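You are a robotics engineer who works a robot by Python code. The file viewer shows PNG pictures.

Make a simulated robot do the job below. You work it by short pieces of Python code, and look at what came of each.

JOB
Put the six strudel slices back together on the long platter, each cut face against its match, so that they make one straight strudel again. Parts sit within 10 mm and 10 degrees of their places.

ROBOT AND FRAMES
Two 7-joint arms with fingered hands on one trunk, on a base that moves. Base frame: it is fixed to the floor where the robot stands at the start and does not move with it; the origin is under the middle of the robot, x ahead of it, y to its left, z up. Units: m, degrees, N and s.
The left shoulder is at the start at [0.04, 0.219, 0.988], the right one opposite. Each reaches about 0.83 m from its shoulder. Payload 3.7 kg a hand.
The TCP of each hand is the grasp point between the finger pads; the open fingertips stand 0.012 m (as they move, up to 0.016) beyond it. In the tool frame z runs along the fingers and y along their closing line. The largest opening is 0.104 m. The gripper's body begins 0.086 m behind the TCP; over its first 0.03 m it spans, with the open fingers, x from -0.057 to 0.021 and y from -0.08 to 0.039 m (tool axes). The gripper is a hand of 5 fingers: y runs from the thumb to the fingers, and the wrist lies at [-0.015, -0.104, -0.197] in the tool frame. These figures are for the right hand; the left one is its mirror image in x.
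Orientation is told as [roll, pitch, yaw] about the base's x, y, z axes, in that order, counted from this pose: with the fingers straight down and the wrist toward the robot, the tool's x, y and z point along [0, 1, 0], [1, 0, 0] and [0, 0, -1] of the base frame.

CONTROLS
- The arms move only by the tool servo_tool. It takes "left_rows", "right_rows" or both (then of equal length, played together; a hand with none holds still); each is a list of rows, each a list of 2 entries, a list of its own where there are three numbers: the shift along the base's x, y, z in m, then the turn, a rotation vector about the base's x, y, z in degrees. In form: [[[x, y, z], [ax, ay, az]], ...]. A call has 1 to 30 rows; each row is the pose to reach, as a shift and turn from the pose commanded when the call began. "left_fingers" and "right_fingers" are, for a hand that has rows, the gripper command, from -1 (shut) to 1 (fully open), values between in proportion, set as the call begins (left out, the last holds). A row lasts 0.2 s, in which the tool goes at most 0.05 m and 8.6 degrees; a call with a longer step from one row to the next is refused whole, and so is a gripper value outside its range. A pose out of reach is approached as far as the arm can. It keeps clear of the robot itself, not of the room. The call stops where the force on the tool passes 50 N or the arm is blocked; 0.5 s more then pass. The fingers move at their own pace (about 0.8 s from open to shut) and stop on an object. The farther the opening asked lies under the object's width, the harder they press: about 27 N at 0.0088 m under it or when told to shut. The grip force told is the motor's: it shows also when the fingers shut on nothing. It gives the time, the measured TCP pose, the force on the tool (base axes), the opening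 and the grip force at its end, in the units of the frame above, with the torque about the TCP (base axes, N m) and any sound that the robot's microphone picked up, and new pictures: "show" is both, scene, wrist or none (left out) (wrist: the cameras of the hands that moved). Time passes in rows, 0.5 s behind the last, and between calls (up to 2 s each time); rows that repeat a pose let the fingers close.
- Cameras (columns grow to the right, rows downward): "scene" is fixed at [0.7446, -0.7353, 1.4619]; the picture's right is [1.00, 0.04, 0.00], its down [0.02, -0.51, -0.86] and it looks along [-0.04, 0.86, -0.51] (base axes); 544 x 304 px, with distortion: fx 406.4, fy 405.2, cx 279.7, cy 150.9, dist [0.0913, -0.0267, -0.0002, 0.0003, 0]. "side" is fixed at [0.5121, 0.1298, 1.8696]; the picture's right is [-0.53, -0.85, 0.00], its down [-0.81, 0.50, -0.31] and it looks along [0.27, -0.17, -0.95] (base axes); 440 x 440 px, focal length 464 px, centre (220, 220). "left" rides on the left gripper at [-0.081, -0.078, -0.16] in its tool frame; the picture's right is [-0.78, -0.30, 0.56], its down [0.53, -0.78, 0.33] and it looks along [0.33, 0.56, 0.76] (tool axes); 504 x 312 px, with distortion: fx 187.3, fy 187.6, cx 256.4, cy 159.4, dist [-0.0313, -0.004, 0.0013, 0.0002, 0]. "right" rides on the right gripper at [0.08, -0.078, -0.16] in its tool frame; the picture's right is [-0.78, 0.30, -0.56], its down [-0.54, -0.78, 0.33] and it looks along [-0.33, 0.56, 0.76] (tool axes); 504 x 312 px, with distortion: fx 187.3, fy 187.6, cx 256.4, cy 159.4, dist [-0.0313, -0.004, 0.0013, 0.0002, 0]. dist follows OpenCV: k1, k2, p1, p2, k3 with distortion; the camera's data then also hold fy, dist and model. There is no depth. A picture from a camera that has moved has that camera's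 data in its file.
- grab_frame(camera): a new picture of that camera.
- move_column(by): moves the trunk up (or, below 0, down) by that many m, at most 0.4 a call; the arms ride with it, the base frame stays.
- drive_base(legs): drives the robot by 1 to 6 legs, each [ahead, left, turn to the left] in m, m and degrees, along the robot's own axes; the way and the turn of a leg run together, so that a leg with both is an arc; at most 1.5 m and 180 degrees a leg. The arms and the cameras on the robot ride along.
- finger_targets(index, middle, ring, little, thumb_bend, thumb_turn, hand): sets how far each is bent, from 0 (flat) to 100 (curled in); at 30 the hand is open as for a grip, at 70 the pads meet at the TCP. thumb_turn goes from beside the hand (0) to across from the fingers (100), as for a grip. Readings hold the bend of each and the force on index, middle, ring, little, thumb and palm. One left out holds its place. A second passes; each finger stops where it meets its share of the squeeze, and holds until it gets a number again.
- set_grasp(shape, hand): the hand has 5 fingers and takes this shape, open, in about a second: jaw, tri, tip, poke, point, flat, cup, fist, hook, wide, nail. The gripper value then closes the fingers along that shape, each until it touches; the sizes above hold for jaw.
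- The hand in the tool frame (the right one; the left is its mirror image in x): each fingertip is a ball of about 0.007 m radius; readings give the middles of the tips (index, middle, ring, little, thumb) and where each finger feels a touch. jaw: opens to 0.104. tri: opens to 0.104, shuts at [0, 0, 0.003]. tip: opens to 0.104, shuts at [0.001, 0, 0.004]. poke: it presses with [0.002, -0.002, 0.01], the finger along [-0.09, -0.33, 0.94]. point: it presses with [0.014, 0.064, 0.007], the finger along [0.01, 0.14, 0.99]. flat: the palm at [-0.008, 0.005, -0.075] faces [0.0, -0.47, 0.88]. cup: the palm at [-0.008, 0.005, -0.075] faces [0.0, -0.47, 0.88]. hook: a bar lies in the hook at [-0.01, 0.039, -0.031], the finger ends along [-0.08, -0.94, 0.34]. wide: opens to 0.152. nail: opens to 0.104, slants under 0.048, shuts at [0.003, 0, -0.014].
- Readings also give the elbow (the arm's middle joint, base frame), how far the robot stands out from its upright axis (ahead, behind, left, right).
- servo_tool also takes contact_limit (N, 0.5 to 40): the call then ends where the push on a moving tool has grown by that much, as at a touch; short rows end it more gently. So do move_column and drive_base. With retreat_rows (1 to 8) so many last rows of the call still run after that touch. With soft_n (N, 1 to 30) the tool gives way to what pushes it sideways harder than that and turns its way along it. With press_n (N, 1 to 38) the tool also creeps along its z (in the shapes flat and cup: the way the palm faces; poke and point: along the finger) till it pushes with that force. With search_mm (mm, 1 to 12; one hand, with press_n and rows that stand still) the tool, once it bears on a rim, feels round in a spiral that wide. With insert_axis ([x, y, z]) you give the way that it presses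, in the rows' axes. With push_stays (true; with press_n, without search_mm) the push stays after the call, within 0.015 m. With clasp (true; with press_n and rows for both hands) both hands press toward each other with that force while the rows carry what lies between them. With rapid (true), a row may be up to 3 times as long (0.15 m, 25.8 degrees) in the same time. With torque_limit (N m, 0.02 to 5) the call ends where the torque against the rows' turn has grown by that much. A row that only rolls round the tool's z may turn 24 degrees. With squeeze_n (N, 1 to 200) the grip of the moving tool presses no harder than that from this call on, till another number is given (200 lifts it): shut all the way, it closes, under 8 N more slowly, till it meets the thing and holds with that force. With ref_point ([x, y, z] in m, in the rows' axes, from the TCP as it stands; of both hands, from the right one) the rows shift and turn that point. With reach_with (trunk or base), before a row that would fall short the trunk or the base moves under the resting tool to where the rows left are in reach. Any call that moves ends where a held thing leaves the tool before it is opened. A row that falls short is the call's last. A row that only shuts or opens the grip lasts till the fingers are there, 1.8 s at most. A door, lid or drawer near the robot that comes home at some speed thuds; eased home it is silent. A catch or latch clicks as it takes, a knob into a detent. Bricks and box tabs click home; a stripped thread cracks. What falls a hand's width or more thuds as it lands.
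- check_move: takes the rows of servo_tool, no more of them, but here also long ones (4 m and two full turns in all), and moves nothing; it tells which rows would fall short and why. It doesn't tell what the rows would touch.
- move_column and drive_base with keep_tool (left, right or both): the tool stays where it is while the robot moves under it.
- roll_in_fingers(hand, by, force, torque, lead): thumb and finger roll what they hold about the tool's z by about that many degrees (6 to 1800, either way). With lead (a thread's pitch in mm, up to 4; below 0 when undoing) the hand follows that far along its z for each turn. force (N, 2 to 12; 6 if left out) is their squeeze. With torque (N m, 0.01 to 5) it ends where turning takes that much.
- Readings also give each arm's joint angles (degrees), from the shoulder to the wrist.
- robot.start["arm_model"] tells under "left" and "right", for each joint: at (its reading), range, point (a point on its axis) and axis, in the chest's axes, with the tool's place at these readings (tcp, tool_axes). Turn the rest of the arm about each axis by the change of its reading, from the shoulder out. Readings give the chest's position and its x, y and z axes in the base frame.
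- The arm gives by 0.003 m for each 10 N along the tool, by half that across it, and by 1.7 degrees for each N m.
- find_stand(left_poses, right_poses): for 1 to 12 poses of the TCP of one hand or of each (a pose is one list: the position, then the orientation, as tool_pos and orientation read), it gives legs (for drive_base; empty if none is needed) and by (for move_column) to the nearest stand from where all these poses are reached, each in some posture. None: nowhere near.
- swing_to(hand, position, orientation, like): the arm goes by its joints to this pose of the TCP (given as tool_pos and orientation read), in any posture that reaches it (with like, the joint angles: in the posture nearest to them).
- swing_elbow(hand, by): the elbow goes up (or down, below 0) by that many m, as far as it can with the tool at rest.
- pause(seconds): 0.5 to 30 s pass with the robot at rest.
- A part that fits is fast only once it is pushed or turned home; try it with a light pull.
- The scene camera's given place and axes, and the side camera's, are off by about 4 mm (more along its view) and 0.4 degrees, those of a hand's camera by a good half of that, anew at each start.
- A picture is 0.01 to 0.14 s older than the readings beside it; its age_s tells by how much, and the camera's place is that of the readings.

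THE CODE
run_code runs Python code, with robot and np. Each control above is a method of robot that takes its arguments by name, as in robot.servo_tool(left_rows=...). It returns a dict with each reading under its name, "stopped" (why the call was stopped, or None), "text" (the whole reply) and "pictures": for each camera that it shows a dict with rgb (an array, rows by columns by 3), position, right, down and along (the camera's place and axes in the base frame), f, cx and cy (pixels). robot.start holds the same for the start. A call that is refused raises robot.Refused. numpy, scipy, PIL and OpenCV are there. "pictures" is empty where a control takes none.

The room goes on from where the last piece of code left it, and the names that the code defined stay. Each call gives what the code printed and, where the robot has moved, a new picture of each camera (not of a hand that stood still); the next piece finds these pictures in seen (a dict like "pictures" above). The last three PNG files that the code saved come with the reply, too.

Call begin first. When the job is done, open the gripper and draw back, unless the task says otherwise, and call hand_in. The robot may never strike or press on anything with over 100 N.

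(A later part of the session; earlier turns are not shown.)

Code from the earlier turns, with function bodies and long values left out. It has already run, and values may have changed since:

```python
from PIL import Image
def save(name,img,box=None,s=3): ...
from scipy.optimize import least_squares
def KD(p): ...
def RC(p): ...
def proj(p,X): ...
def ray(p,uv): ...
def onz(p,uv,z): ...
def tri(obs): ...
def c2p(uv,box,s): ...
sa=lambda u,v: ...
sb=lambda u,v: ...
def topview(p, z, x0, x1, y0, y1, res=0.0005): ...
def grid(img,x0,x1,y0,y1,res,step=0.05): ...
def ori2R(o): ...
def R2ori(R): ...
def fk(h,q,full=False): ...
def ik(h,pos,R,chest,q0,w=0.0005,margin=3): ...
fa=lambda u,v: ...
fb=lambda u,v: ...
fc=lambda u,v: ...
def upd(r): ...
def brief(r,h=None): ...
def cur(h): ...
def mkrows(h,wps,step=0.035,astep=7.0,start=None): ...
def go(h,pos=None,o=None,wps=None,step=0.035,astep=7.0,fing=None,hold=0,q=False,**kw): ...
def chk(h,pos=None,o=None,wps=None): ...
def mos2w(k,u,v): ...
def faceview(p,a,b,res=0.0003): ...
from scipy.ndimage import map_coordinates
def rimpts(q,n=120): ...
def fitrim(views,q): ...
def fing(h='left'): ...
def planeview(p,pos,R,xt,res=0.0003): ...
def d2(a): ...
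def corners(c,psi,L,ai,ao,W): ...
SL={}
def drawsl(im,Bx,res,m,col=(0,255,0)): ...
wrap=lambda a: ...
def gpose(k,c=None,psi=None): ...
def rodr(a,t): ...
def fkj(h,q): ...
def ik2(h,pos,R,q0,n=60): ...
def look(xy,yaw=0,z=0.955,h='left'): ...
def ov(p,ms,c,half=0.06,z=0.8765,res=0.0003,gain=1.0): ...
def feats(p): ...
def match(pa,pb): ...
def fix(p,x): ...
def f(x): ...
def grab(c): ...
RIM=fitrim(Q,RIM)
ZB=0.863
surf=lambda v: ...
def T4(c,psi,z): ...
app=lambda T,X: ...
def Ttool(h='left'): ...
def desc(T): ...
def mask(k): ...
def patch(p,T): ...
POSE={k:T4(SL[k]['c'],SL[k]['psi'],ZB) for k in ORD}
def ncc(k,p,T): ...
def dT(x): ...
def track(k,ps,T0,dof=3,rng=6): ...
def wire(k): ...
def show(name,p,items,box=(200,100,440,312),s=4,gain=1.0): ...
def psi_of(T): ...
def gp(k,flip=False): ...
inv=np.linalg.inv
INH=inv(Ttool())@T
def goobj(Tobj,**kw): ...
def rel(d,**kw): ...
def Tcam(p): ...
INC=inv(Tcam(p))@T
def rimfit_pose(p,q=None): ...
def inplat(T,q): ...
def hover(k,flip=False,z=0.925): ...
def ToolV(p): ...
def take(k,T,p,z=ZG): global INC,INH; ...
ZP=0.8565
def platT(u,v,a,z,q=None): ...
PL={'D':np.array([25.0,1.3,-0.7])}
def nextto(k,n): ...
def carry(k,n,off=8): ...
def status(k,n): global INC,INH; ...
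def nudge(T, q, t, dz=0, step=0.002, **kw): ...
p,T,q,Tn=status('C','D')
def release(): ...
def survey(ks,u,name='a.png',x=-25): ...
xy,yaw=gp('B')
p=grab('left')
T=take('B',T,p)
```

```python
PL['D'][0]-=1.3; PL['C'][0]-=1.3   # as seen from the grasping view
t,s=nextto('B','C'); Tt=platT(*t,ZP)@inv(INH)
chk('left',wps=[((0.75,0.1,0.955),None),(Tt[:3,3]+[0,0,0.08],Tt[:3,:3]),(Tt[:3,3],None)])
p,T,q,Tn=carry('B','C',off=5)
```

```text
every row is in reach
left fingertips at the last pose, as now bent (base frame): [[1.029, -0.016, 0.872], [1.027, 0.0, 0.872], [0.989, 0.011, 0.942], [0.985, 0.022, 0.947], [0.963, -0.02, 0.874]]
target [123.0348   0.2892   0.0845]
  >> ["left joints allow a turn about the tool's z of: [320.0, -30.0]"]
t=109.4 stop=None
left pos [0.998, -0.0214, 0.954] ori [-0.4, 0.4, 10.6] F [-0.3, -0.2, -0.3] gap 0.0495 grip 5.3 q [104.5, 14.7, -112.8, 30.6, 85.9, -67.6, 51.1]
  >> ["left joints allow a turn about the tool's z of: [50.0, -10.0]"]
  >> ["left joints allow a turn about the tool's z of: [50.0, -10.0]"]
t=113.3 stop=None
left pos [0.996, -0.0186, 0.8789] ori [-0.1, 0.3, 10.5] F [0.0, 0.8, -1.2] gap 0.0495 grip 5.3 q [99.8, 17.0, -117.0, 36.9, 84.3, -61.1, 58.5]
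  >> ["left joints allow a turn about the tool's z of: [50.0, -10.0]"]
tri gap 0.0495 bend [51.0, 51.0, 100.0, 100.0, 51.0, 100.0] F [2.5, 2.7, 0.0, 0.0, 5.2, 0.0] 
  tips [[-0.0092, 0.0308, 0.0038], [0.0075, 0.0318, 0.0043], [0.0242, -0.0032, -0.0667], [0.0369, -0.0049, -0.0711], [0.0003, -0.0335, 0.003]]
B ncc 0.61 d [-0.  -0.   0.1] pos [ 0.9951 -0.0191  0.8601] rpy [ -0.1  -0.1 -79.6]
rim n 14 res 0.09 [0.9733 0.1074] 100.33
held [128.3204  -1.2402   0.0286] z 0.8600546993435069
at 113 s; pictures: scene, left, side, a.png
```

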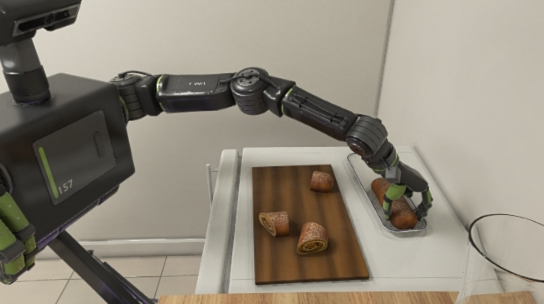

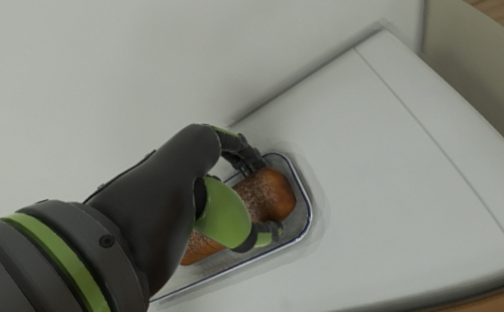

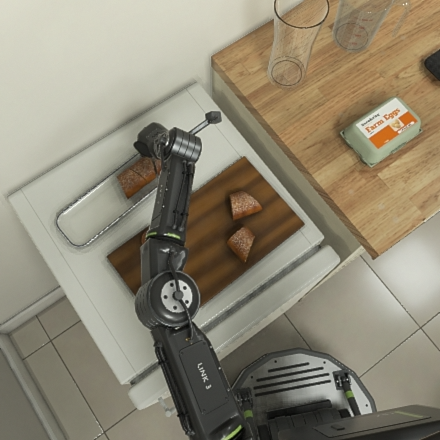

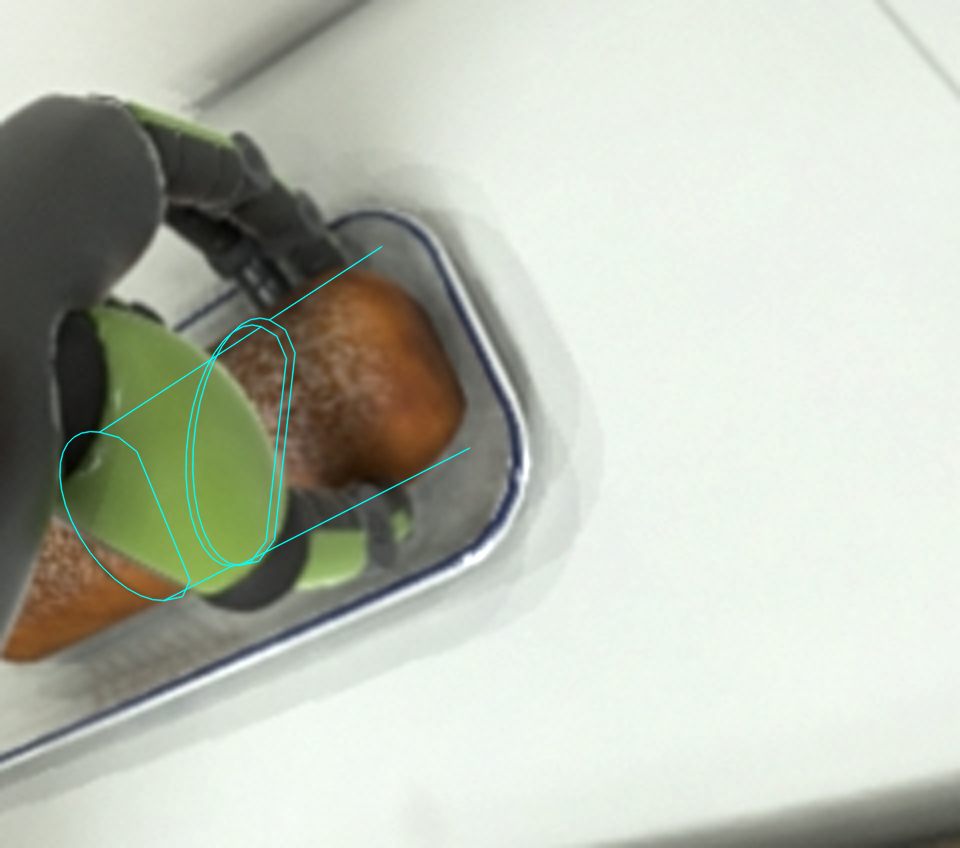

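```python
def rimfit_pose(p,q=None):
    q=RIM.copy() if q is None else q.copy()
    g=p['rgb'].astype(float); gg=g[...,:2].mean(2); ts=np.linspace(-0.005,0.005,41)
    for it in range(2):
        X,N=rimpts(q); I=[];O=[]
        for i in range(len(X)):
            uv=proj(p,X[i]+ts[:,None]*N[i])
            if uv.min()<2 or uv[:,0].max()>g.shape[1]-3 or uv[:,1].max()>g.shape[0]-3: continue
            if ((X[i]-p['position'])@p['along'])/np.linalg.norm(X[i]-p['position'])<0.5: continue
            v=map_coordinates(gg,[uv[:,1],uv[:,0]],order=1); b=map_coordinates(g[...,2],[uv[:,1],uv[:,0]],order=1); th=min(v[0],v[-1])
            if th>75 and v.min()<th*0.78 and (b/v).min()>0.8:
                w=np.clip((th+v.min())/2-v,0,None); I.append(i); O.append(X[i]+N[i]*(w@ts/w.sum()))
        O=np.array(O)
        def f(x):
            X,N=rimpts(np.r_[x,q[3:]]); return np.r_[((O-X[I])*N[I]).sum(1)*1000,(x[:2]-RIM[:2])*100]
        s=least_squares(f,q[:3],loss='soft_l1',f_scale=0.5,x_scale=0.01); q[:3]=s.x
    print('rim n',len(I),'res %.2f'%np.median(np.abs(s.fun)),q[:2],round(np.degrees(q[2]),2)); return q
p,T,q,Tn=status('B','C')
nudge(T,q,t+[s*3,0,0],dz=ZP+0.0025-T[2,3],contact_limit=3)
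p,T,q,Tn=status('B','C')
nudge(T,q,t+[-s*0.8,0,0],step=0.001,contact_limit=3)
r=rel([0,0,-0.007],step=0.001,contact_limit=2.0); fing()
p,T,q,Tn=status('B','C')
```

```text
B ncc 0.61 d [0. 0. 0.] pos [ 0.9951 -0.0191  0.8601] rpy [ -0.1  -0.1 -79.6]
rim n 36 res 0.10 [0.9735 0.1064] 100.25
held [127.3237  -1.0757   0.1062] z 0.860054699343507
nudge [ 0.0011  0.0015 -0.0011] -0.0
t=114.1 stop=None
left pos [0.9969, -0.0184, 0.8782] ori [-0.1, 0.3, 10.5] F [-0.3, 0.0, -0.4] gap 0.0495 grip 6.3 q [99.5, 17.0, -116.9, 36.5, 84.3, -60.9, 58.3]
  >> ["left joints allow a turn about the tool's z of: [50.0, -10.0]"]
B ncc 0.61 d [-0.  -0.  -0.1] pos [ 0.9968 -0.0173  0.8592] rpy [ -0.1  -0.2 -79.9]
rim n 41 res 0.09 [0.9745 0.1077] 100.18
held [126.9632  -0.1561  -0.0629] z 0.8592185178383599
nudge [-0.0004  0.0047  0.    ] 0.1
t=115.6 stop=None
left pos [0.9969, -0.0124, 0.8776] ori [0.0, 0.4, 11.2] F [0.7, -0.2, 0.1] gap 0.0495 grip 5.9 q [99.9, 17.9, -117.0, 37.7, 83.9, -61.1, 59.0]
  >> ["left joints allow a turn about the tool's z of: [50.0, -10.0]"]
t=117.3 stop=stopped in row 6 (left hand): the force on the tool changed by as much as was asked; the commanded pose now lies on the row's line, as far along as the tool got
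left pos [0.9971, -0.0136, 0.8753] ori [0.0, 0.4, 11.2] F [-0.8, -0.3, 1.1] gap 0.0494 grip 6.1 q [99.6, 17.8, -116.9, 37.5, 83.6, -61.0, 59.0]
  >> ["left joints allow a turn about the tool's z of: [50.0, -20.0]", "stopped in row 6 (left hand): the force on the tool changed by as much as was asked; the commanded pose now lies on the row's line, as far along as the tool got"]
tri gap 0.0494 bend [51.0, 51.0, 100.0, 100.0, 50.0, 100.0] F [2.6, 3.0, 0.0, 0.1, 5.6, 0.0] 
  tips [[-0.0092, 0.0308, 0.0038], [0.0075, 0.0318, 0.0043], [0.0242, -0.0032, -0.0667], [0.0369, -0.0049, -0.0711], [0.0003, -0.0335, 0.003]]
B ncc 0.62 d [-0.  -0.2 -0. ] pos [ 0.9946 -0.0126  0.8562] rpy [ -0.1  -0.  -79.5]
rim n 39 res 0.08 [0.973  0.1071] 100.11
held [121.6018   0.2916   0.432 ] z 0.8562388557153671
at 117 s; pictures: scene, left, side, a.png
```

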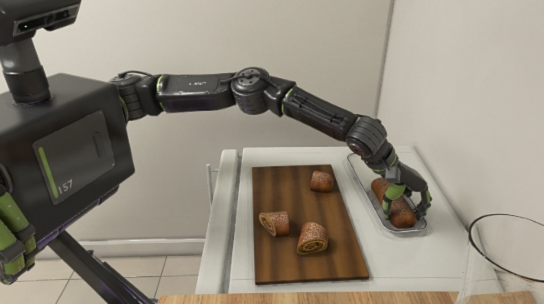

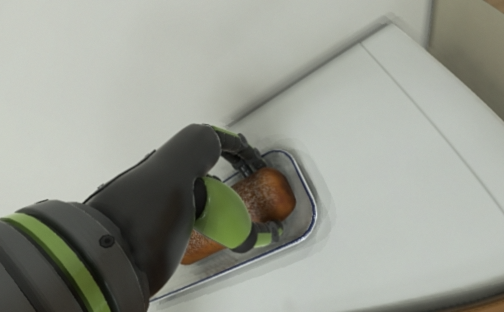

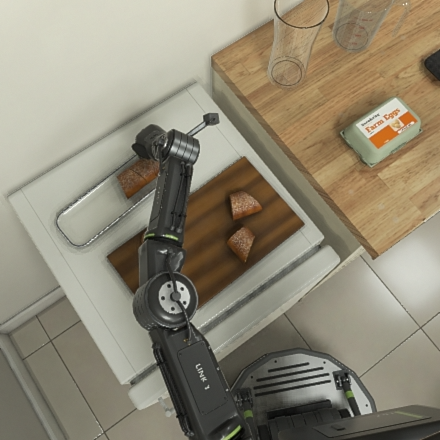

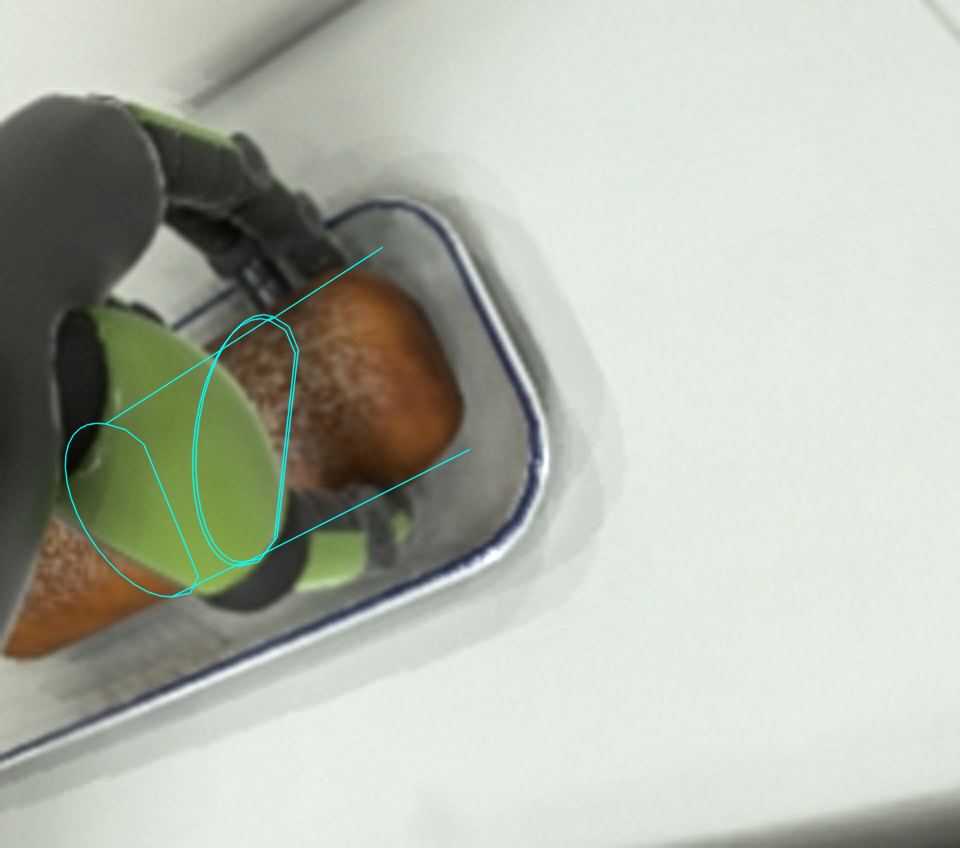

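```python
if release():
    PL['B']=inplat(T,q); p=survey('DCB',85,x=-35)
```

```text
>> ["left joints allow a turn about the tool's z of: [50.0, -20.0]"]
tri gap 0.0643 bend [45.0, 45.0, 95.0, 96.0, 45.0, 99.0] F [0.1, 0.0, 0.1, 0.0, 0.0, 0.1] 
  tips [[-0.0089, 0.0385, 0.0039], [0.009, 0.0393, 0.004], [0.0254, -0.0072, -0.0557], [0.0356, -0.0083, -0.0613], [-0.0002, -0.0402, 0.0024]]
t=120.1 stop=None
left pos [0.9975, -0.0139, 0.8878] ori [-0.1, 0.4, 11.2] F [0.7, 0.7, 0.4] gap 0.0643 grip 0.2 q [100.5, 17.6, -116.0, 36.8, 83.9, -62.3, 57.9]
  >> ["left joints allow a turn about the tool's z of: [50.0, -10.0]"]
  >> ["left joints allow a turn about the tool's z of: [50.0, -10.0]"]
t=123.2 stop=None
left pos [1.0156, 0.113, 0.9446] ori [0.1, 0.3, 10.0] F [-0.4, 0.0, 0.2] gap 0.0643 grip 0.0 q [106.2, 32.7, -112.3, 41.6, 84.5, -63.5, 44.0]
  >> ["left joints allow a turn about the tool's z of: [40.0, -30.0]"]
rim n 62 res 0.28 [0.9741 0.1081] 100.11
D ncc 0.93 d [ 0.8 -0.   0. ] pos [0.9801 0.0835 0.8565] rpy [  0.    0.  -80.6]
   in platter [25.2463  1.5459 -0.6737]
C ncc 0.97 d [0.5 0.  0.4] pos [0.9872 0.0371 0.8565] rpy [  0.    0.  -79.3]
   in platter [72.1795  0.462   0.5458]
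B ncc 0.95 d [0.6 0.2 0.3] pos [ 0.996  -0.0121  0.8565] rpy [  0.    0.  -79.2]
   in platter [122.1752   0.473    0.7176]
D C gap 0.1 side -0.5 angle 1.2
C B gap -1.4 side -0.5 angle 0.2
at 123 s; pictures: scene, left, side, a.png
```

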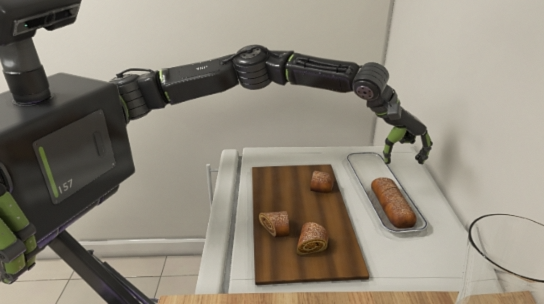

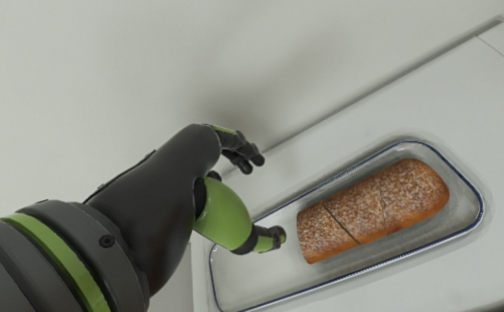

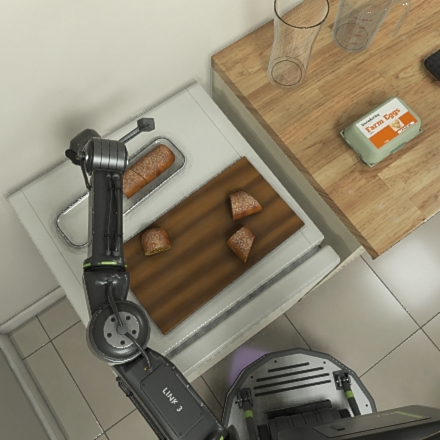

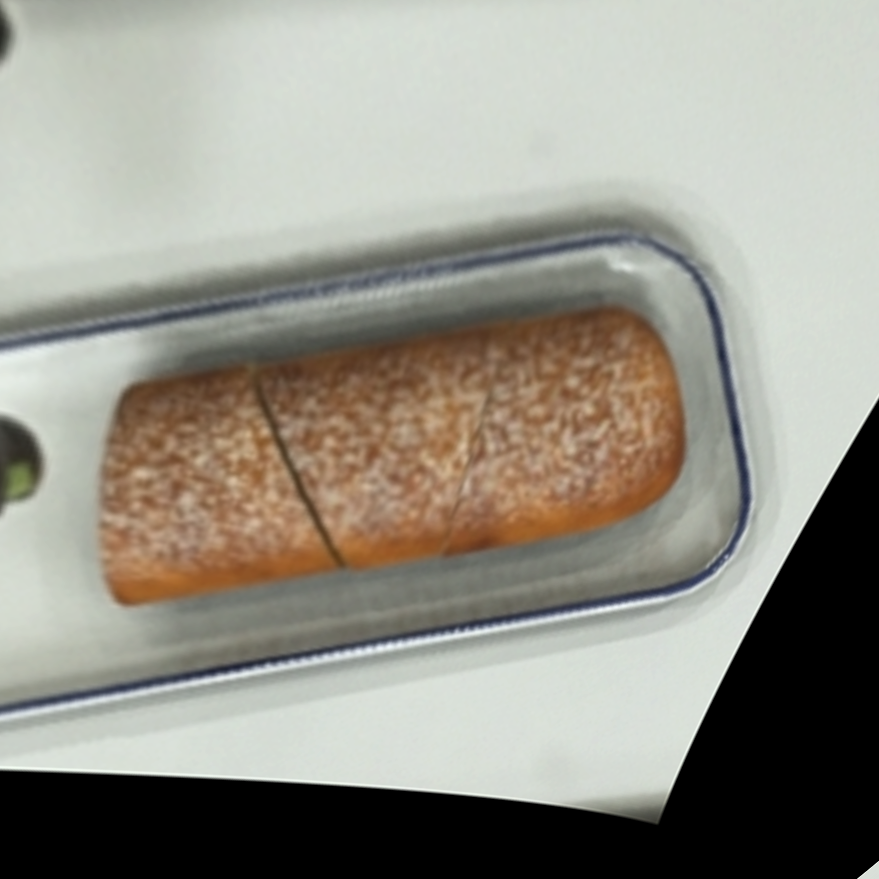

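```python
T=hover('F',flip=True)
p=grab('left'); show('b.png',p,[('F',T)])
T=take('F',T,p)
```

```text
>> ["left joints allow a turn about the tool's z of: [130.0, -100.0]"]
t=127.3 stop=None
left pos [0.7943, -0.1027, 0.9237] ori [0.0, -0.3, -10.5] F [-1.2, 1.3, -0.5] gap 0.0731 grip 0.1 q [116.2, 27.9, -114.7, 95.0, 74.4, -68.3, 82.6]
  >> ["left joints allow a turn about the tool's z of: [140.0, -100.0]"]
F ncc 0.92 d [ 0.1  0.8 -0.2] pos [ 0.7934 -0.1072  0.863 ] rpy [ 0.   0.  79.4]
slice grasp point in tool frame [-0.0011 -0.0004  0.0607] rel yaw 179.9413424038703
move [ 0.0005 -0.0001 -0.0413]
t=129.6 stop=None
left pos [0.7946, -0.1041, 0.8828] ori [-0.1, -0.3, -10.4] F [0.7, 0.5, 0.6] gap 0.0731 grip 0.1 q [112.5, 27.4, -117.3, 95.9, 69.6, -65.3, 86.9]
  >> ["left joints allow a turn about the tool's z of: [140.0, -110.0]"]
t=131.6 stop=None
left pos [0.7946, -0.1041, 0.8826] ori [-0.1, -0.3, -10.5] F [0.7, -0.5, 0.2] gap 0.0519 grip 6.1 q [112.5, 27.4, -117.3, 95.9, 69.6, -65.4, 86.9]
  >> ["left joints allow a turn about the tool's z of: [140.0, -110.0]"]
tri gap 0.0519 bend [50.0, 50.0, 100.0, 100.0, 50.0, 100.0] F [2.9, 2.9, 0.0, 0.1, 5.6, 0.0] 
  tips [[-0.0097, 0.0325, 0.0039], [0.0078, 0.033, 0.004], [0.0247, -0.0077, -0.0628], [0.0355, -0.0078, -0.0676], [0.0001, -0.0337, 0.0034]]
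[[-0.0088, 0.0271, 0.0036], [0.008, 0.0284, 0.004], None, None, [-0.0002, -0.0288, 0.0039]]
F ncc 0.82 d [ 0.6 -0.7 -0.1] pos [ 0.7942 -0.1067  0.863 ] rpy [ 0.   0.  79.4]
in hand pos [-0.0028  0.0001  0.0196] rpy [-179.8   -0.1    0.2]
t=132.5 stop=None
left pos [0.7952, -0.1039, 0.9042] ori [0.0, -0.3, -10.5] F [0.4, -0.2, -1.5] gap 0.0517 grip 6.0 q [114.2, 27.8, -115.8, 95.4, 71.9, -66.9, 84.6]
  >> ["left joints allow a turn about the tool's z of: [140.0, -100.0]"]
tri gap 0.0517 bend [50.0, 50.0, 100.0, 100.0, 50.0, 100.0] F [2.9, 2.9, 0.0, 0.0, 5.7, 0.0] 
  tips [[-0.0097, 0.0325, 0.0039], [0.0078, 0.033, 0.004], [0.0245, -0.0049, -0.065], [0.0368, -0.0056, -0.071], [0.0001, -0.0337, 0.0034]]
F ncc 0.79 d [-0.3  0.1  0.3] pos [ 0.7952 -0.107   0.883 ] rpy [-0.   0.  79.6]
in hand pos [-0.0031 -0.      0.0196] rpy [-179.8   -0.1   -0.1]
at 133 s; pictures: scene, left, side, b.png, a.png
```

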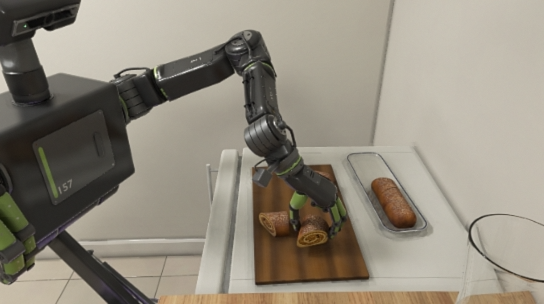

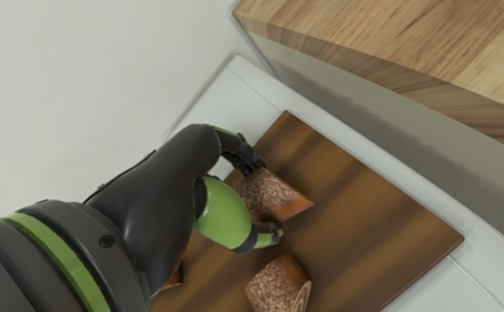

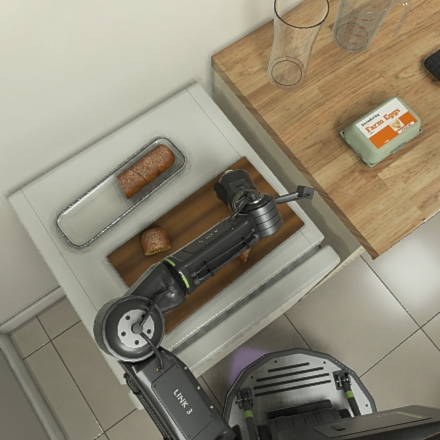

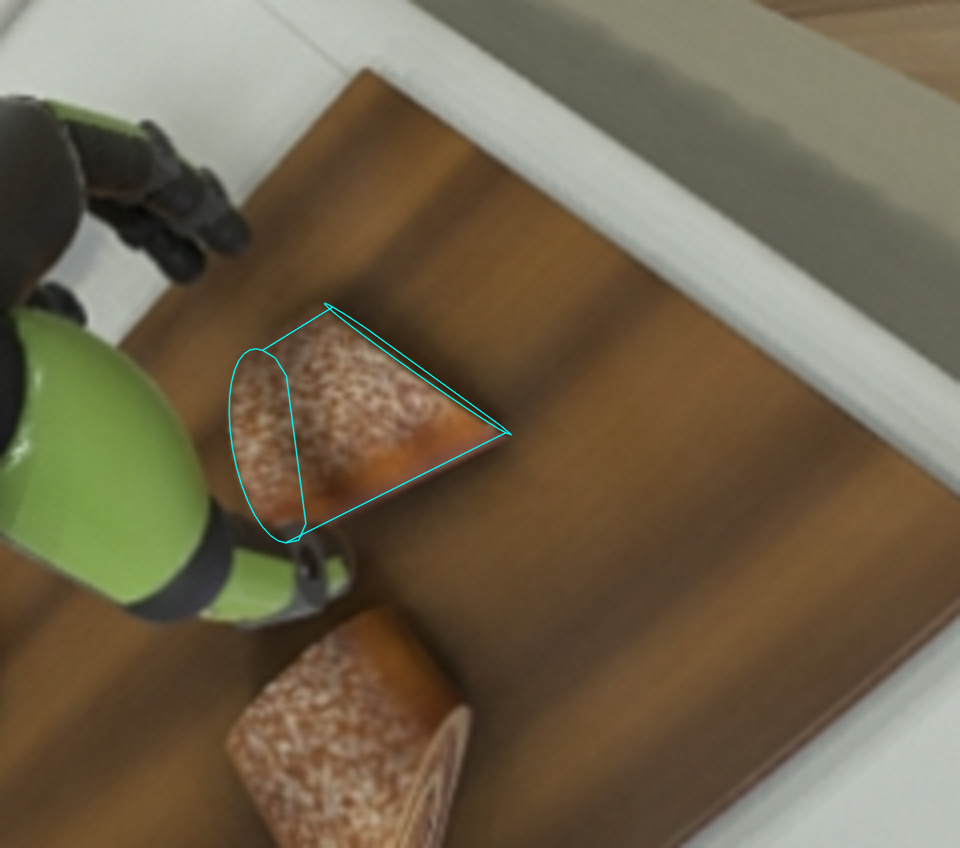

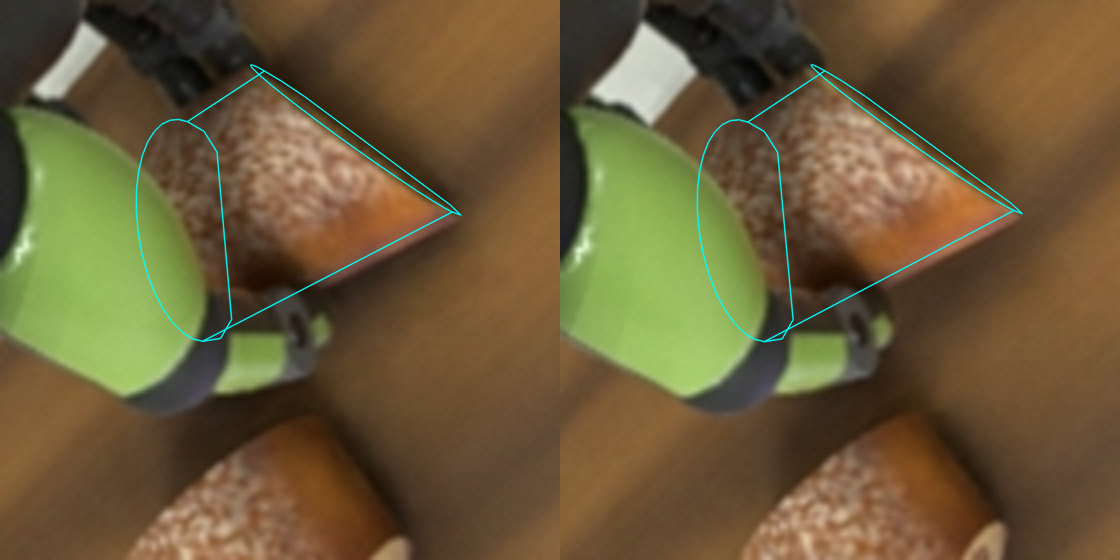

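```python
rel([0,0,0.05],step=0.02,q=True)
Tm=lambda z:T4((0.737,0.06),168,z)
goobj(Tm(0.935),step=0.025,astep=6)
goobj(Tm(0.88),step=0.015,hold=1)
goobj(Tm(ZB+0.004),step=0.005,contact_limit=3)
r=rel([0,0,-0.009],step=0.001,contact_limit=2.0); fing()
p=grab('left'); T=track('F',p,Tcam(p)@INC,rng=3); show('a.png',p,[('F',T)])
if r['stopped']:
    go('left',None,None,fing=0.42,hold=3,q=True); fing()
    rel([0,0,0.02],step=0.007,contact_limit=3); rel([0,0,0.065],step=0.02,hold=1)
    p=grab('left'); POSE['F']=track('F',p,T4(T[:2,3],psi_of(T),ZB))
```

```text
>> ["left joints allow a turn about the tool's z of: [130.0, -100.0]"]
t=137.0 stop=None
left pos [0.7349, 0.0616, 0.9535] ori [-0.1, -0.3, 78.0] F [0.1, 0.1, -0.7] gap 0.0517 grip 5.6 q [127.4, 29.5, -125.4, 97.4, 104.5, -107.0, 153.0]
  >> ["left joints allow a turn about the tool's z of: [310.0, -40.0]"]
t=138.2 stop=None
left pos [0.735, 0.0605, 0.8985] ori [0.0, -0.3, 77.9] F [0.4, -0.2, -0.3] gap 0.0517 grip 6.8 q [122.4, 29.0, -127.8, 99.4, 101.5, -101.6, 156.9]
  >> ["left joints allow a turn about the tool's z of: [310.0, -30.0]"]
t=139.2 stop=None
left pos [0.7326, 0.0614, 0.8863] ori [0.0, -0.3, 77.9] F [0.4, 0.3, -1.2] gap 0.0517 grip 5.9 q [121.1, 28.9, -128.1, 99.9, 100.7, -100.6, 158.0]
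  >> ["left joints allow a turn about the tool's z of: [310.0, -30.0]"]
t=141.5 stop=stopped in row 9 (left hand): the force on the tool changed by as much as was asked; the commanded pose now lies on the row's line, as far along as the tool got
left pos [0.7328, 0.0625, 0.883] ori [0.1, -0.4, 77.9] F [-1.4, -0.4, 1.2] gap 0.0518 grip 6.0 q [120.5, 28.9, -128.2, 99.9, 100.3, -100.3, 158.3]
  >> ["left joints allow a turn about the tool's z of: [310.0, -30.0]", "stopped in row 9 (left hand): the force on the tool changed by as much as was asked; the commanded pose now lies on the row's line, as far along as the tool got"]
tri gap 0.0518 bend [50.0, 50.0, 100.0, 100.0, 50.0, 100.0] F [3.1, 2.9, 0.0, 0.1, 5.7, 0.0] 
  tips [[-0.0073, 0.0328, 0.0044], [0.0078, 0.033, 0.004], [0.0245, -0.0049, -0.065], [0.0368, -0.0056, -0.071], [0.0001, -0.0337, 0.0034]]
F ncc 0.79 d [ 0.3 -0.2  0.1] pos [0.7352 0.0601 0.8625] rpy [ -0.2   0.  168.2]
  >> ["left joints allow a turn about the tool's z of: [310.0, -30.0]"]
tri gap 0.0743 bend [41.0, 42.0, 95.0, 96.0, 42.0, 99.0] F [0.1, 0.0, 0.0, 0.0, 0.1, 0.0] 
  tips [[-0.0081, 0.0442, 0.0041], [0.0075, 0.0438, 0.004], [0.0249, -0.0072, -0.0547], [0.037, -0.0078, -0.0613], [0.0003, -0.045, 0.0029]]
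t=144.5 stop=None
left pos [0.7319, 0.0612, 0.9022] ori [0.5, 0.1, 77.9] F [0.1, 0.1, 0.2] gap 0.0743 grip 0.0 q [122.4, 29.5, -126.9, 99.5, 101.8, -102.3, 156.6]
  >> ["left joints allow a turn about the tool's z of: [310.0, -30.0]"]
t=145.8 stop=None
left pos [0.7322, 0.0614, 0.9669] ori [0.5, 0.2, 77.9] F [-0.5, 0.0, 0.3] gap 0.0743 grip 0.0 q [128.2, 29.9, -123.6, 96.6, 105.2, -109.1, 151.8]
  >> ["left joints allow a turn about the tool's z of: [300.0, -40.0]"]
F ncc 0.94 d [ 1.4  0.6 -0.1] pos [0.7338 0.0597 0.863 ] rpy [  0.    0.  168.1]
at 146 s; pictures: scene, left, side, a.png
```

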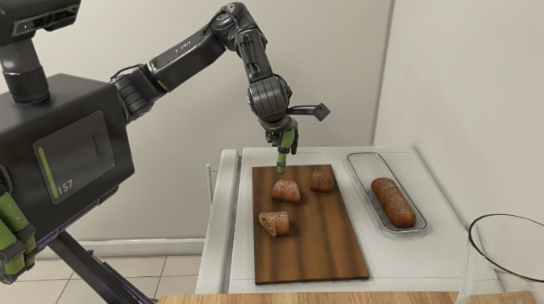

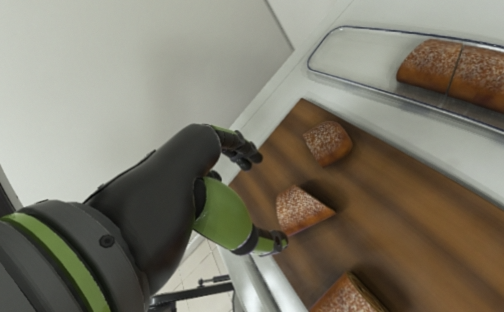

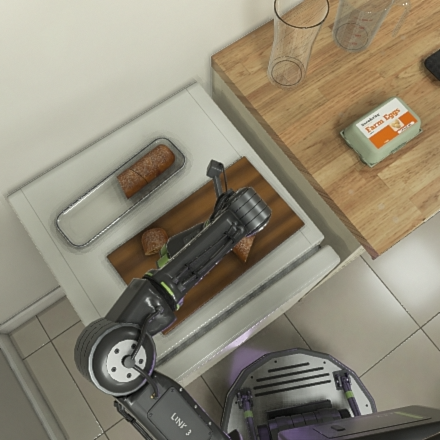

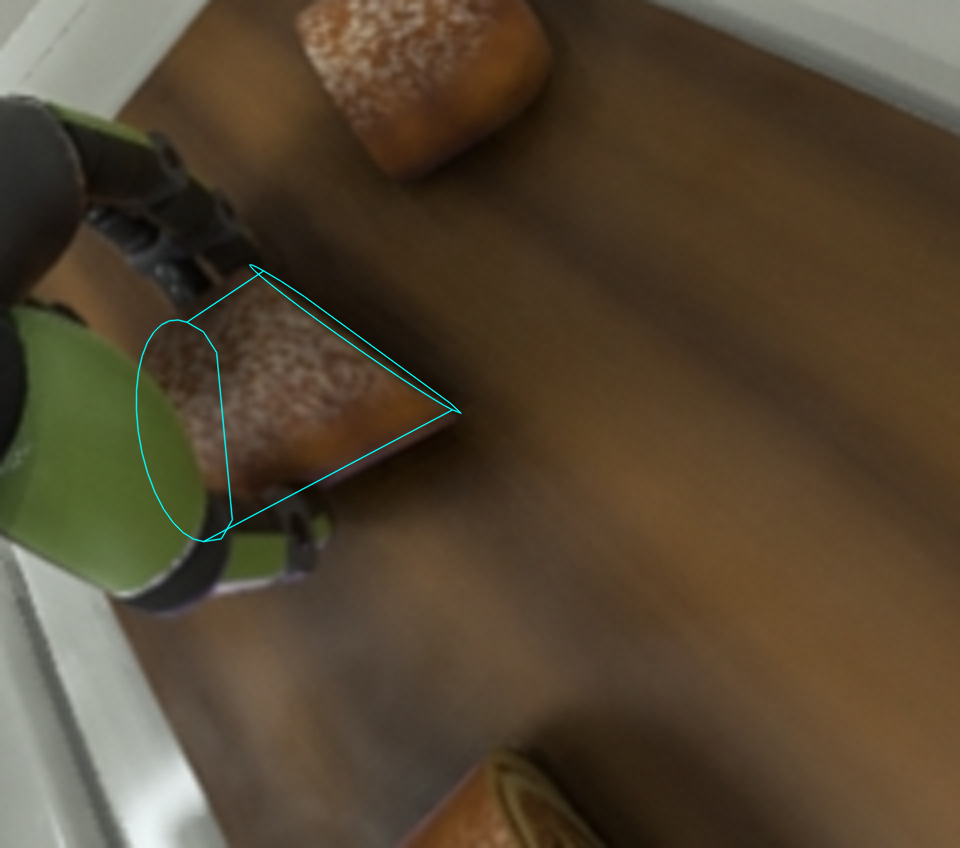

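```python
go('left',(0.76,0.06,0.97),[0,0,-10],astep=7.5)
T=hover('F')
p=grab('left'); show('b.png',p,[('F',T)])
T=take('F',T,p)
```

```text
t=148.8 stop=None
left pos [0.7596, 0.0595, 0.969] ori [-0.1, -0.2, -10.4] F [-0.6, 0.1, -0.5] gap 0.0743 grip 0.1 q [133.1, 57.1, -120.7, 117.5, 77.4, -72.1, 72.0]
  >> ["left joints allow a turn about the tool's z of: [200.0, -130.0]"]
  >> ["left joints allow a turn about the tool's z of: [130.0, -220.0]"]
t=153.4 stop=None
left pos [0.73, 0.0616, 0.9258] ori [0.1, 0.0, -101.7] F [0.4, 0.8, 0.0] gap 0.0743 grip 0.0 q [112.6, 63.5, -108.0, 97.7, 128.7, -66.7, -52.8]
  >> ["left joints allow a turn about the tool's z of: [130.0, -220.0]"]
F ncc 0.90 d [-1.7  1.   0.1] pos [0.7352 0.0584 0.863 ] rpy [  0.    0.  168.2]
slice grasp point in tool frame [0.0022 0.0021 0.0628] rel yaw -0.14710984694784202
move [ 0.002  -0.0012 -0.0432]
t=155.7 stop=None
left pos [0.7314, 0.0601, 0.8809] ori [0.0, 0.0, -101.7] F [-0.1, -0.5, 0.2] gap 0.0743 grip 0.1 q [108.3, 63.5, -110.5, 98.2, 127.4, -61.2, -56.0]
  >> ["left joints allow a turn about the tool's z of: [140.0, -200.0]"]
t=157.8 stop=None
left pos [0.7315, 0.0599, 0.8811] ori [0.1, 0.0, -101.7] F [0.5, -0.7, -0.3] gap 0.052 grip 5.9 q [108.3, 63.5, -110.4, 98.2, 127.4, -61.2, -55.9]
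  >> ["left joints allow a turn about the tool's z of: [140.0, -200.0]"]
tri gap 0.052 bend [50.0, 51.0, 100.0, 100.0, 50.0, 100.0] F [2.3, 3.2, 0.0, 0.1, 5.7, 0.0] 
  tips [[-0.0092, 0.0326, 0.004], [0.0092, 0.0318, 0.0039], [0.0257, -0.0065, -0.063], [0.0362, -0.0076, -0.0669], [-0.0004, -0.0353, 0.0027]]
[[-0.0093, 0.0262, 0.0043], [0.0092, 0.0272, 0.0053], None, None, [0.0001, -0.0285, 0.0042]]
F ncc 0.71 d [ 0.4 -0.   0.1] pos [0.7349 0.0585 0.863 ] rpy [  0.    0.  168.3]
in hand pos [ 0.003  -0.0005  0.0184] rpy [-179.9    0.  -179.8]
t=159.4 stop=None
left pos [0.7314, 0.0592, 0.9018] ori [0.2, 0.1, -101.7] F [-1.4, 0.5, -0.3] gap 0.0514 grip 6.3 q [110.0, 63.5, -109.0, 97.9, 127.9, -63.8, -54.4]
  >> ["left joints allow a turn about the tool's z of: [130.0, -210.0]"]
tri gap 0.0514 bend [50.0, 51.0, 100.0, 100.0, 51.0, 100.0] F [2.6, 3.1, 0.0, 0.0, 5.4, 0.0] 
  tips [[-0.0092, 0.0326, 0.004], [0.0092, 0.0318, 0.0039], [0.0251, -0.0052, -0.0661], [0.0374, -0.0063, -0.0699], [-0.001, -0.0349, 0.0033]]
F ncc 0.70 d [0.  0.1 0.5] pos [0.7359 0.0589 0.8828] rpy [ -0.    0.1 168.7]
in hand pos [ 0.003  -0.0004  0.0184] rpy [-179.9    0.   179.7]
at 159 s; pictures: scene, left, side, b.png, a.png
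```

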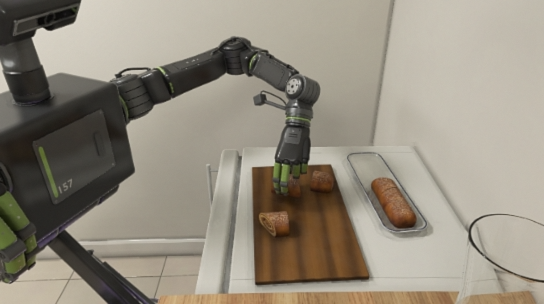

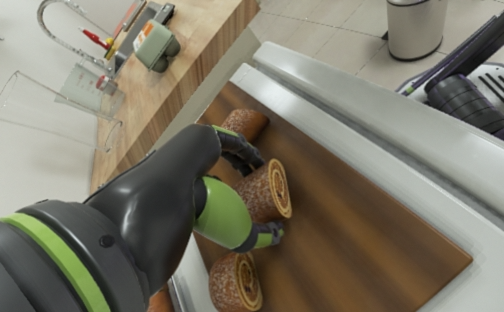

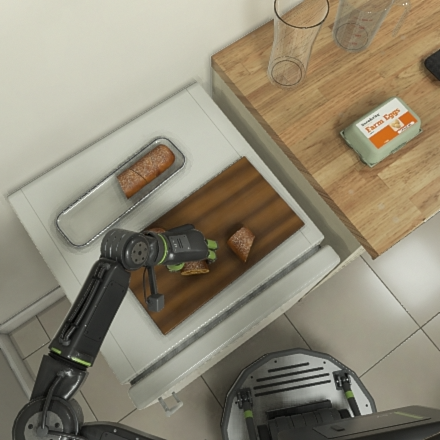

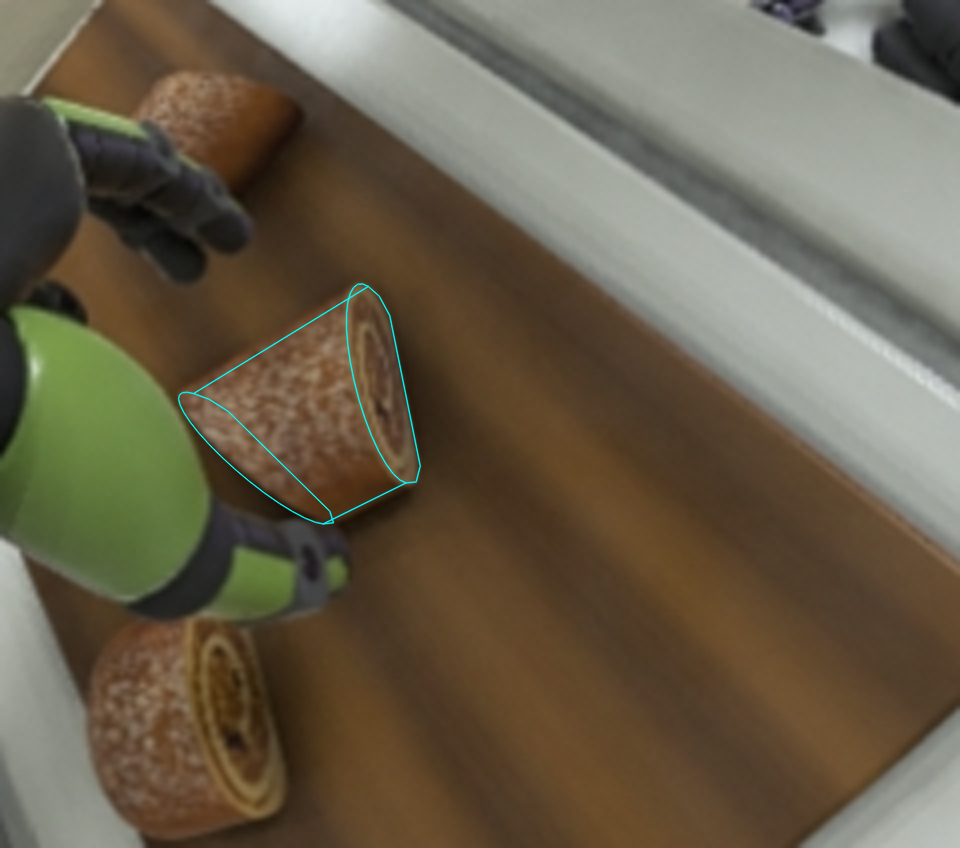

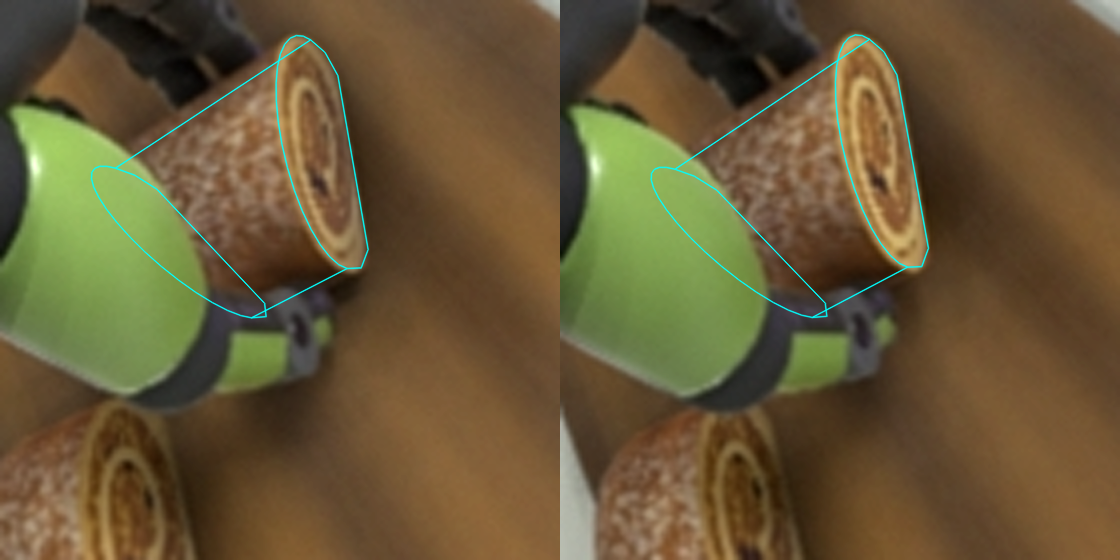

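```python
p,T,q,Tn=carry('F','D')
```

```text
target [-22.7836   1.0821  -0.3369]
  >> ["left joints allow a turn about the tool's z of: [130.0, -220.0]"]
t=164.7 stop=None
left pos [0.9702, 0.1351, 0.9523] ori [-0.2, 0.3, 9.3] F [0.3, 0.4, -0.5] gap 0.0514 grip 5.7 q [116.8, 43.6, -121.6, 64.9, 83.5, -63.3, 54.6]
  >> ["left joints allow a turn about the tool's z of: [70.0, -60.0]"]
  >> ["left joints allow a turn about the tool's z of: [70.0, -60.0]"]
t=167.9 stop=None
left pos [0.9715, 0.1351, 0.8812] ori [0.5, 0.4, 9.8] F [0.3, 0.8, -0.9] gap 0.0514 grip 6.3 q [110.7, 43.8, -124.5, 66.8, 79.5, -56.6, 60.6]
  >> ["left joints allow a turn about the tool's z of: [70.0, -60.0]"]
tri gap 0.0514 bend [50.0, 51.0, 100.0, 100.0, 51.0, 99.0] F [2.6, 3.0, 0.1, 0.0, 5.5, 0.0] 
  tips [[-0.0092, 0.0326, 0.004], [0.0092, 0.0318, 0.0039], [0.0251, -0.0052, -0.0661], [0.0374, -0.0063, -0.0699], [-0.001, -0.0349, 0.0033]]
F ncc 0.73 d [ 0.1 -0.1  0.2] pos [0.9696 0.1372 0.8617] rpy [ -0.5   0.5 -79.8]
rim n 68 res 0.16 [0.9739 0.107 ] 100.06
held [-30.4737   1.0287   0.1223] z 0.861699909284344
D ncc 0.95 d [-0.2  0.3  0. ] pos [0.9801 0.0827 0.8565] rpy [  0.    0.  -80.6]
neighbour [25.0635  1.8138 -0.6507]
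at 168 s; pictures: scene, left, side, a.png
```

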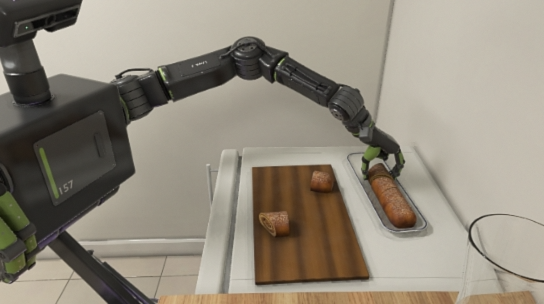

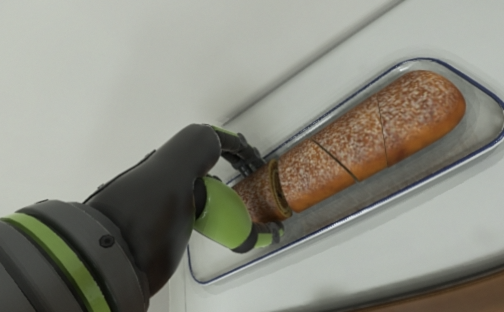

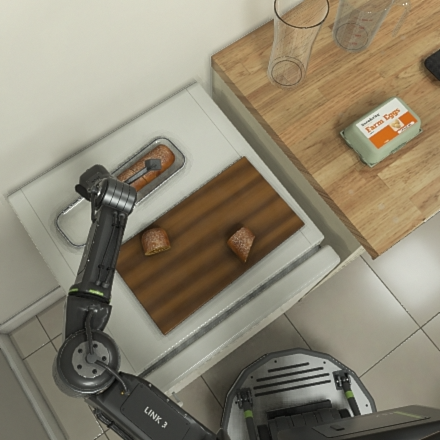

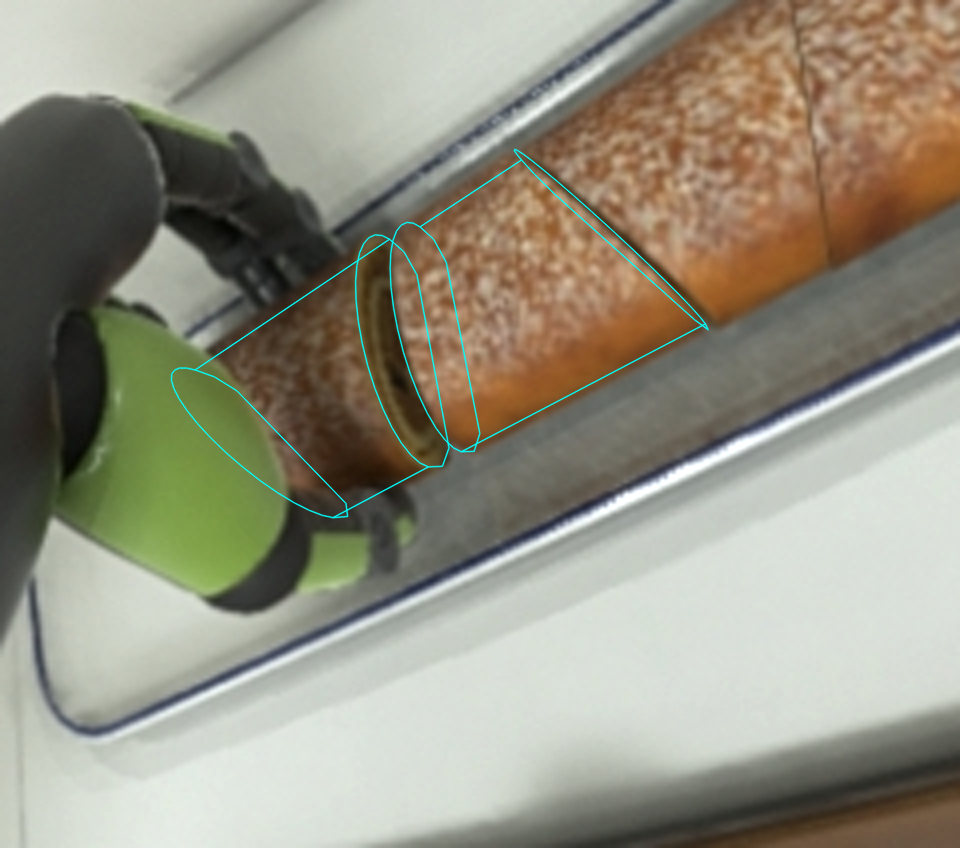

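```python
t=np.array([-21.2,1.3,-0.1])
nudge(T,q,t+[-5,0,0],dz=ZP+0.002-T[2,3],contact_limit=3)
p,T,q,Tn=status('F','D')
nudge(T,q,t,step=0.001,contact_limit=3)
r=rel([0,0,-0.007],step=0.001,contact_limit=2.0); fing()
p,T,q,Tn=status('F','D')
save('b.png',p['rgb'],(200,60,504,280),4)
```

```text
nudge [ 0.001  -0.0042 -0.0032] -0.2
t=168.9 stop=None
left pos [0.9731, 0.1326, 0.8781] ori [0.5, 0.4, 9.8] F [-0.1, 0.3, -0.5] gap 0.0514 grip 5.8 q [110.2, 43.1, -124.4, 66.4, 79.4, -56.5, 61.0]
  >> ["left joints allow a turn about the tool's z of: [70.0, -60.0]"]
F ncc 0.73 d [ 0.   0.  -0.1] pos [0.9688 0.1323 0.8592] rpy [ -0.4   0.5 -79.9]
rim n 67 res 0.19 [0.9723 0.1059] 100.08
held [-26.6658   1.2234   0.0336] z 0.8592188276158333
D ncc 0.94 d [-0.7  0.3 -0. ] pos [0.9784 0.082  0.8565] rpy [  0.    0.  -80.6]
neighbour [24.5325  1.8267 -0.7022]
nudge [ 0.001  -0.0054  0.    ] -0.1
t=170.5 stop=None
left pos [0.972, 0.124, 0.8776] ori [0.5, 0.4, 9.8] F [-0.2, 0.2, -0.8] gap 0.0514 grip 6.2 q [109.9, 42.3, -124.1, 65.8, 79.4, -56.7, 61.3]
  >> ["left joints allow a turn about the tool's z of: [70.0, -60.0]"]
t=172.2 stop=stopped in row 6 (left hand): the force on the tool changed by as much as was asked; the commanded pose now lies on the row's line, as far along as the tool got
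left pos [0.9734, 0.1248, 0.8757] ori [0.6, 0.3, 9.7] F [-0.2, 0.9, 0.3] gap 0.0514 grip 5.1 q [109.5, 42.3, -123.9, 65.8, 79.1, -56.6, 61.6]
  >> ["left joints allow a turn about the tool's z of: [70.0, -60.0]", "stopped in row 6 (left hand): the force on the tool changed by as much as was asked; the commanded pose now lies on the row's line, as far along as the tool got"]
tri gap 0.0514 bend [51.0, 51.0, 100.0, 100.0, 50.0, 99.0] F [2.7, 3.1, 0.0, 0.0, 5.4, 0.0] 
  tips [[-0.0084, 0.0323, 0.004], [0.0092, 0.0318, 0.0039], [0.0251, -0.0052, -0.0661], [0.0374, -0.0063, -0.0699], [-0.001, -0.0349, 0.0033]]
F ncc 0.72 d [-0.1 -0.3  0.1] pos [0.9709 0.1258 0.8559] rpy [ -0.4   0.4 -79.8]
rim n 65 res 0.14 [0.9736 0.1058] 99.93
held [-20.1425   0.7897   0.2365] z 0.8559179932746301
D ncc 0.93 d [ 1.9 -0.2  0.3] pos [0.9795 0.0793 0.8565] rpy [  0.    0.  -80.5]
neighbour [27.1805  1.2793 -0.4036]
at 172 s; pictures: scene, left, side, a.png, b.png
```

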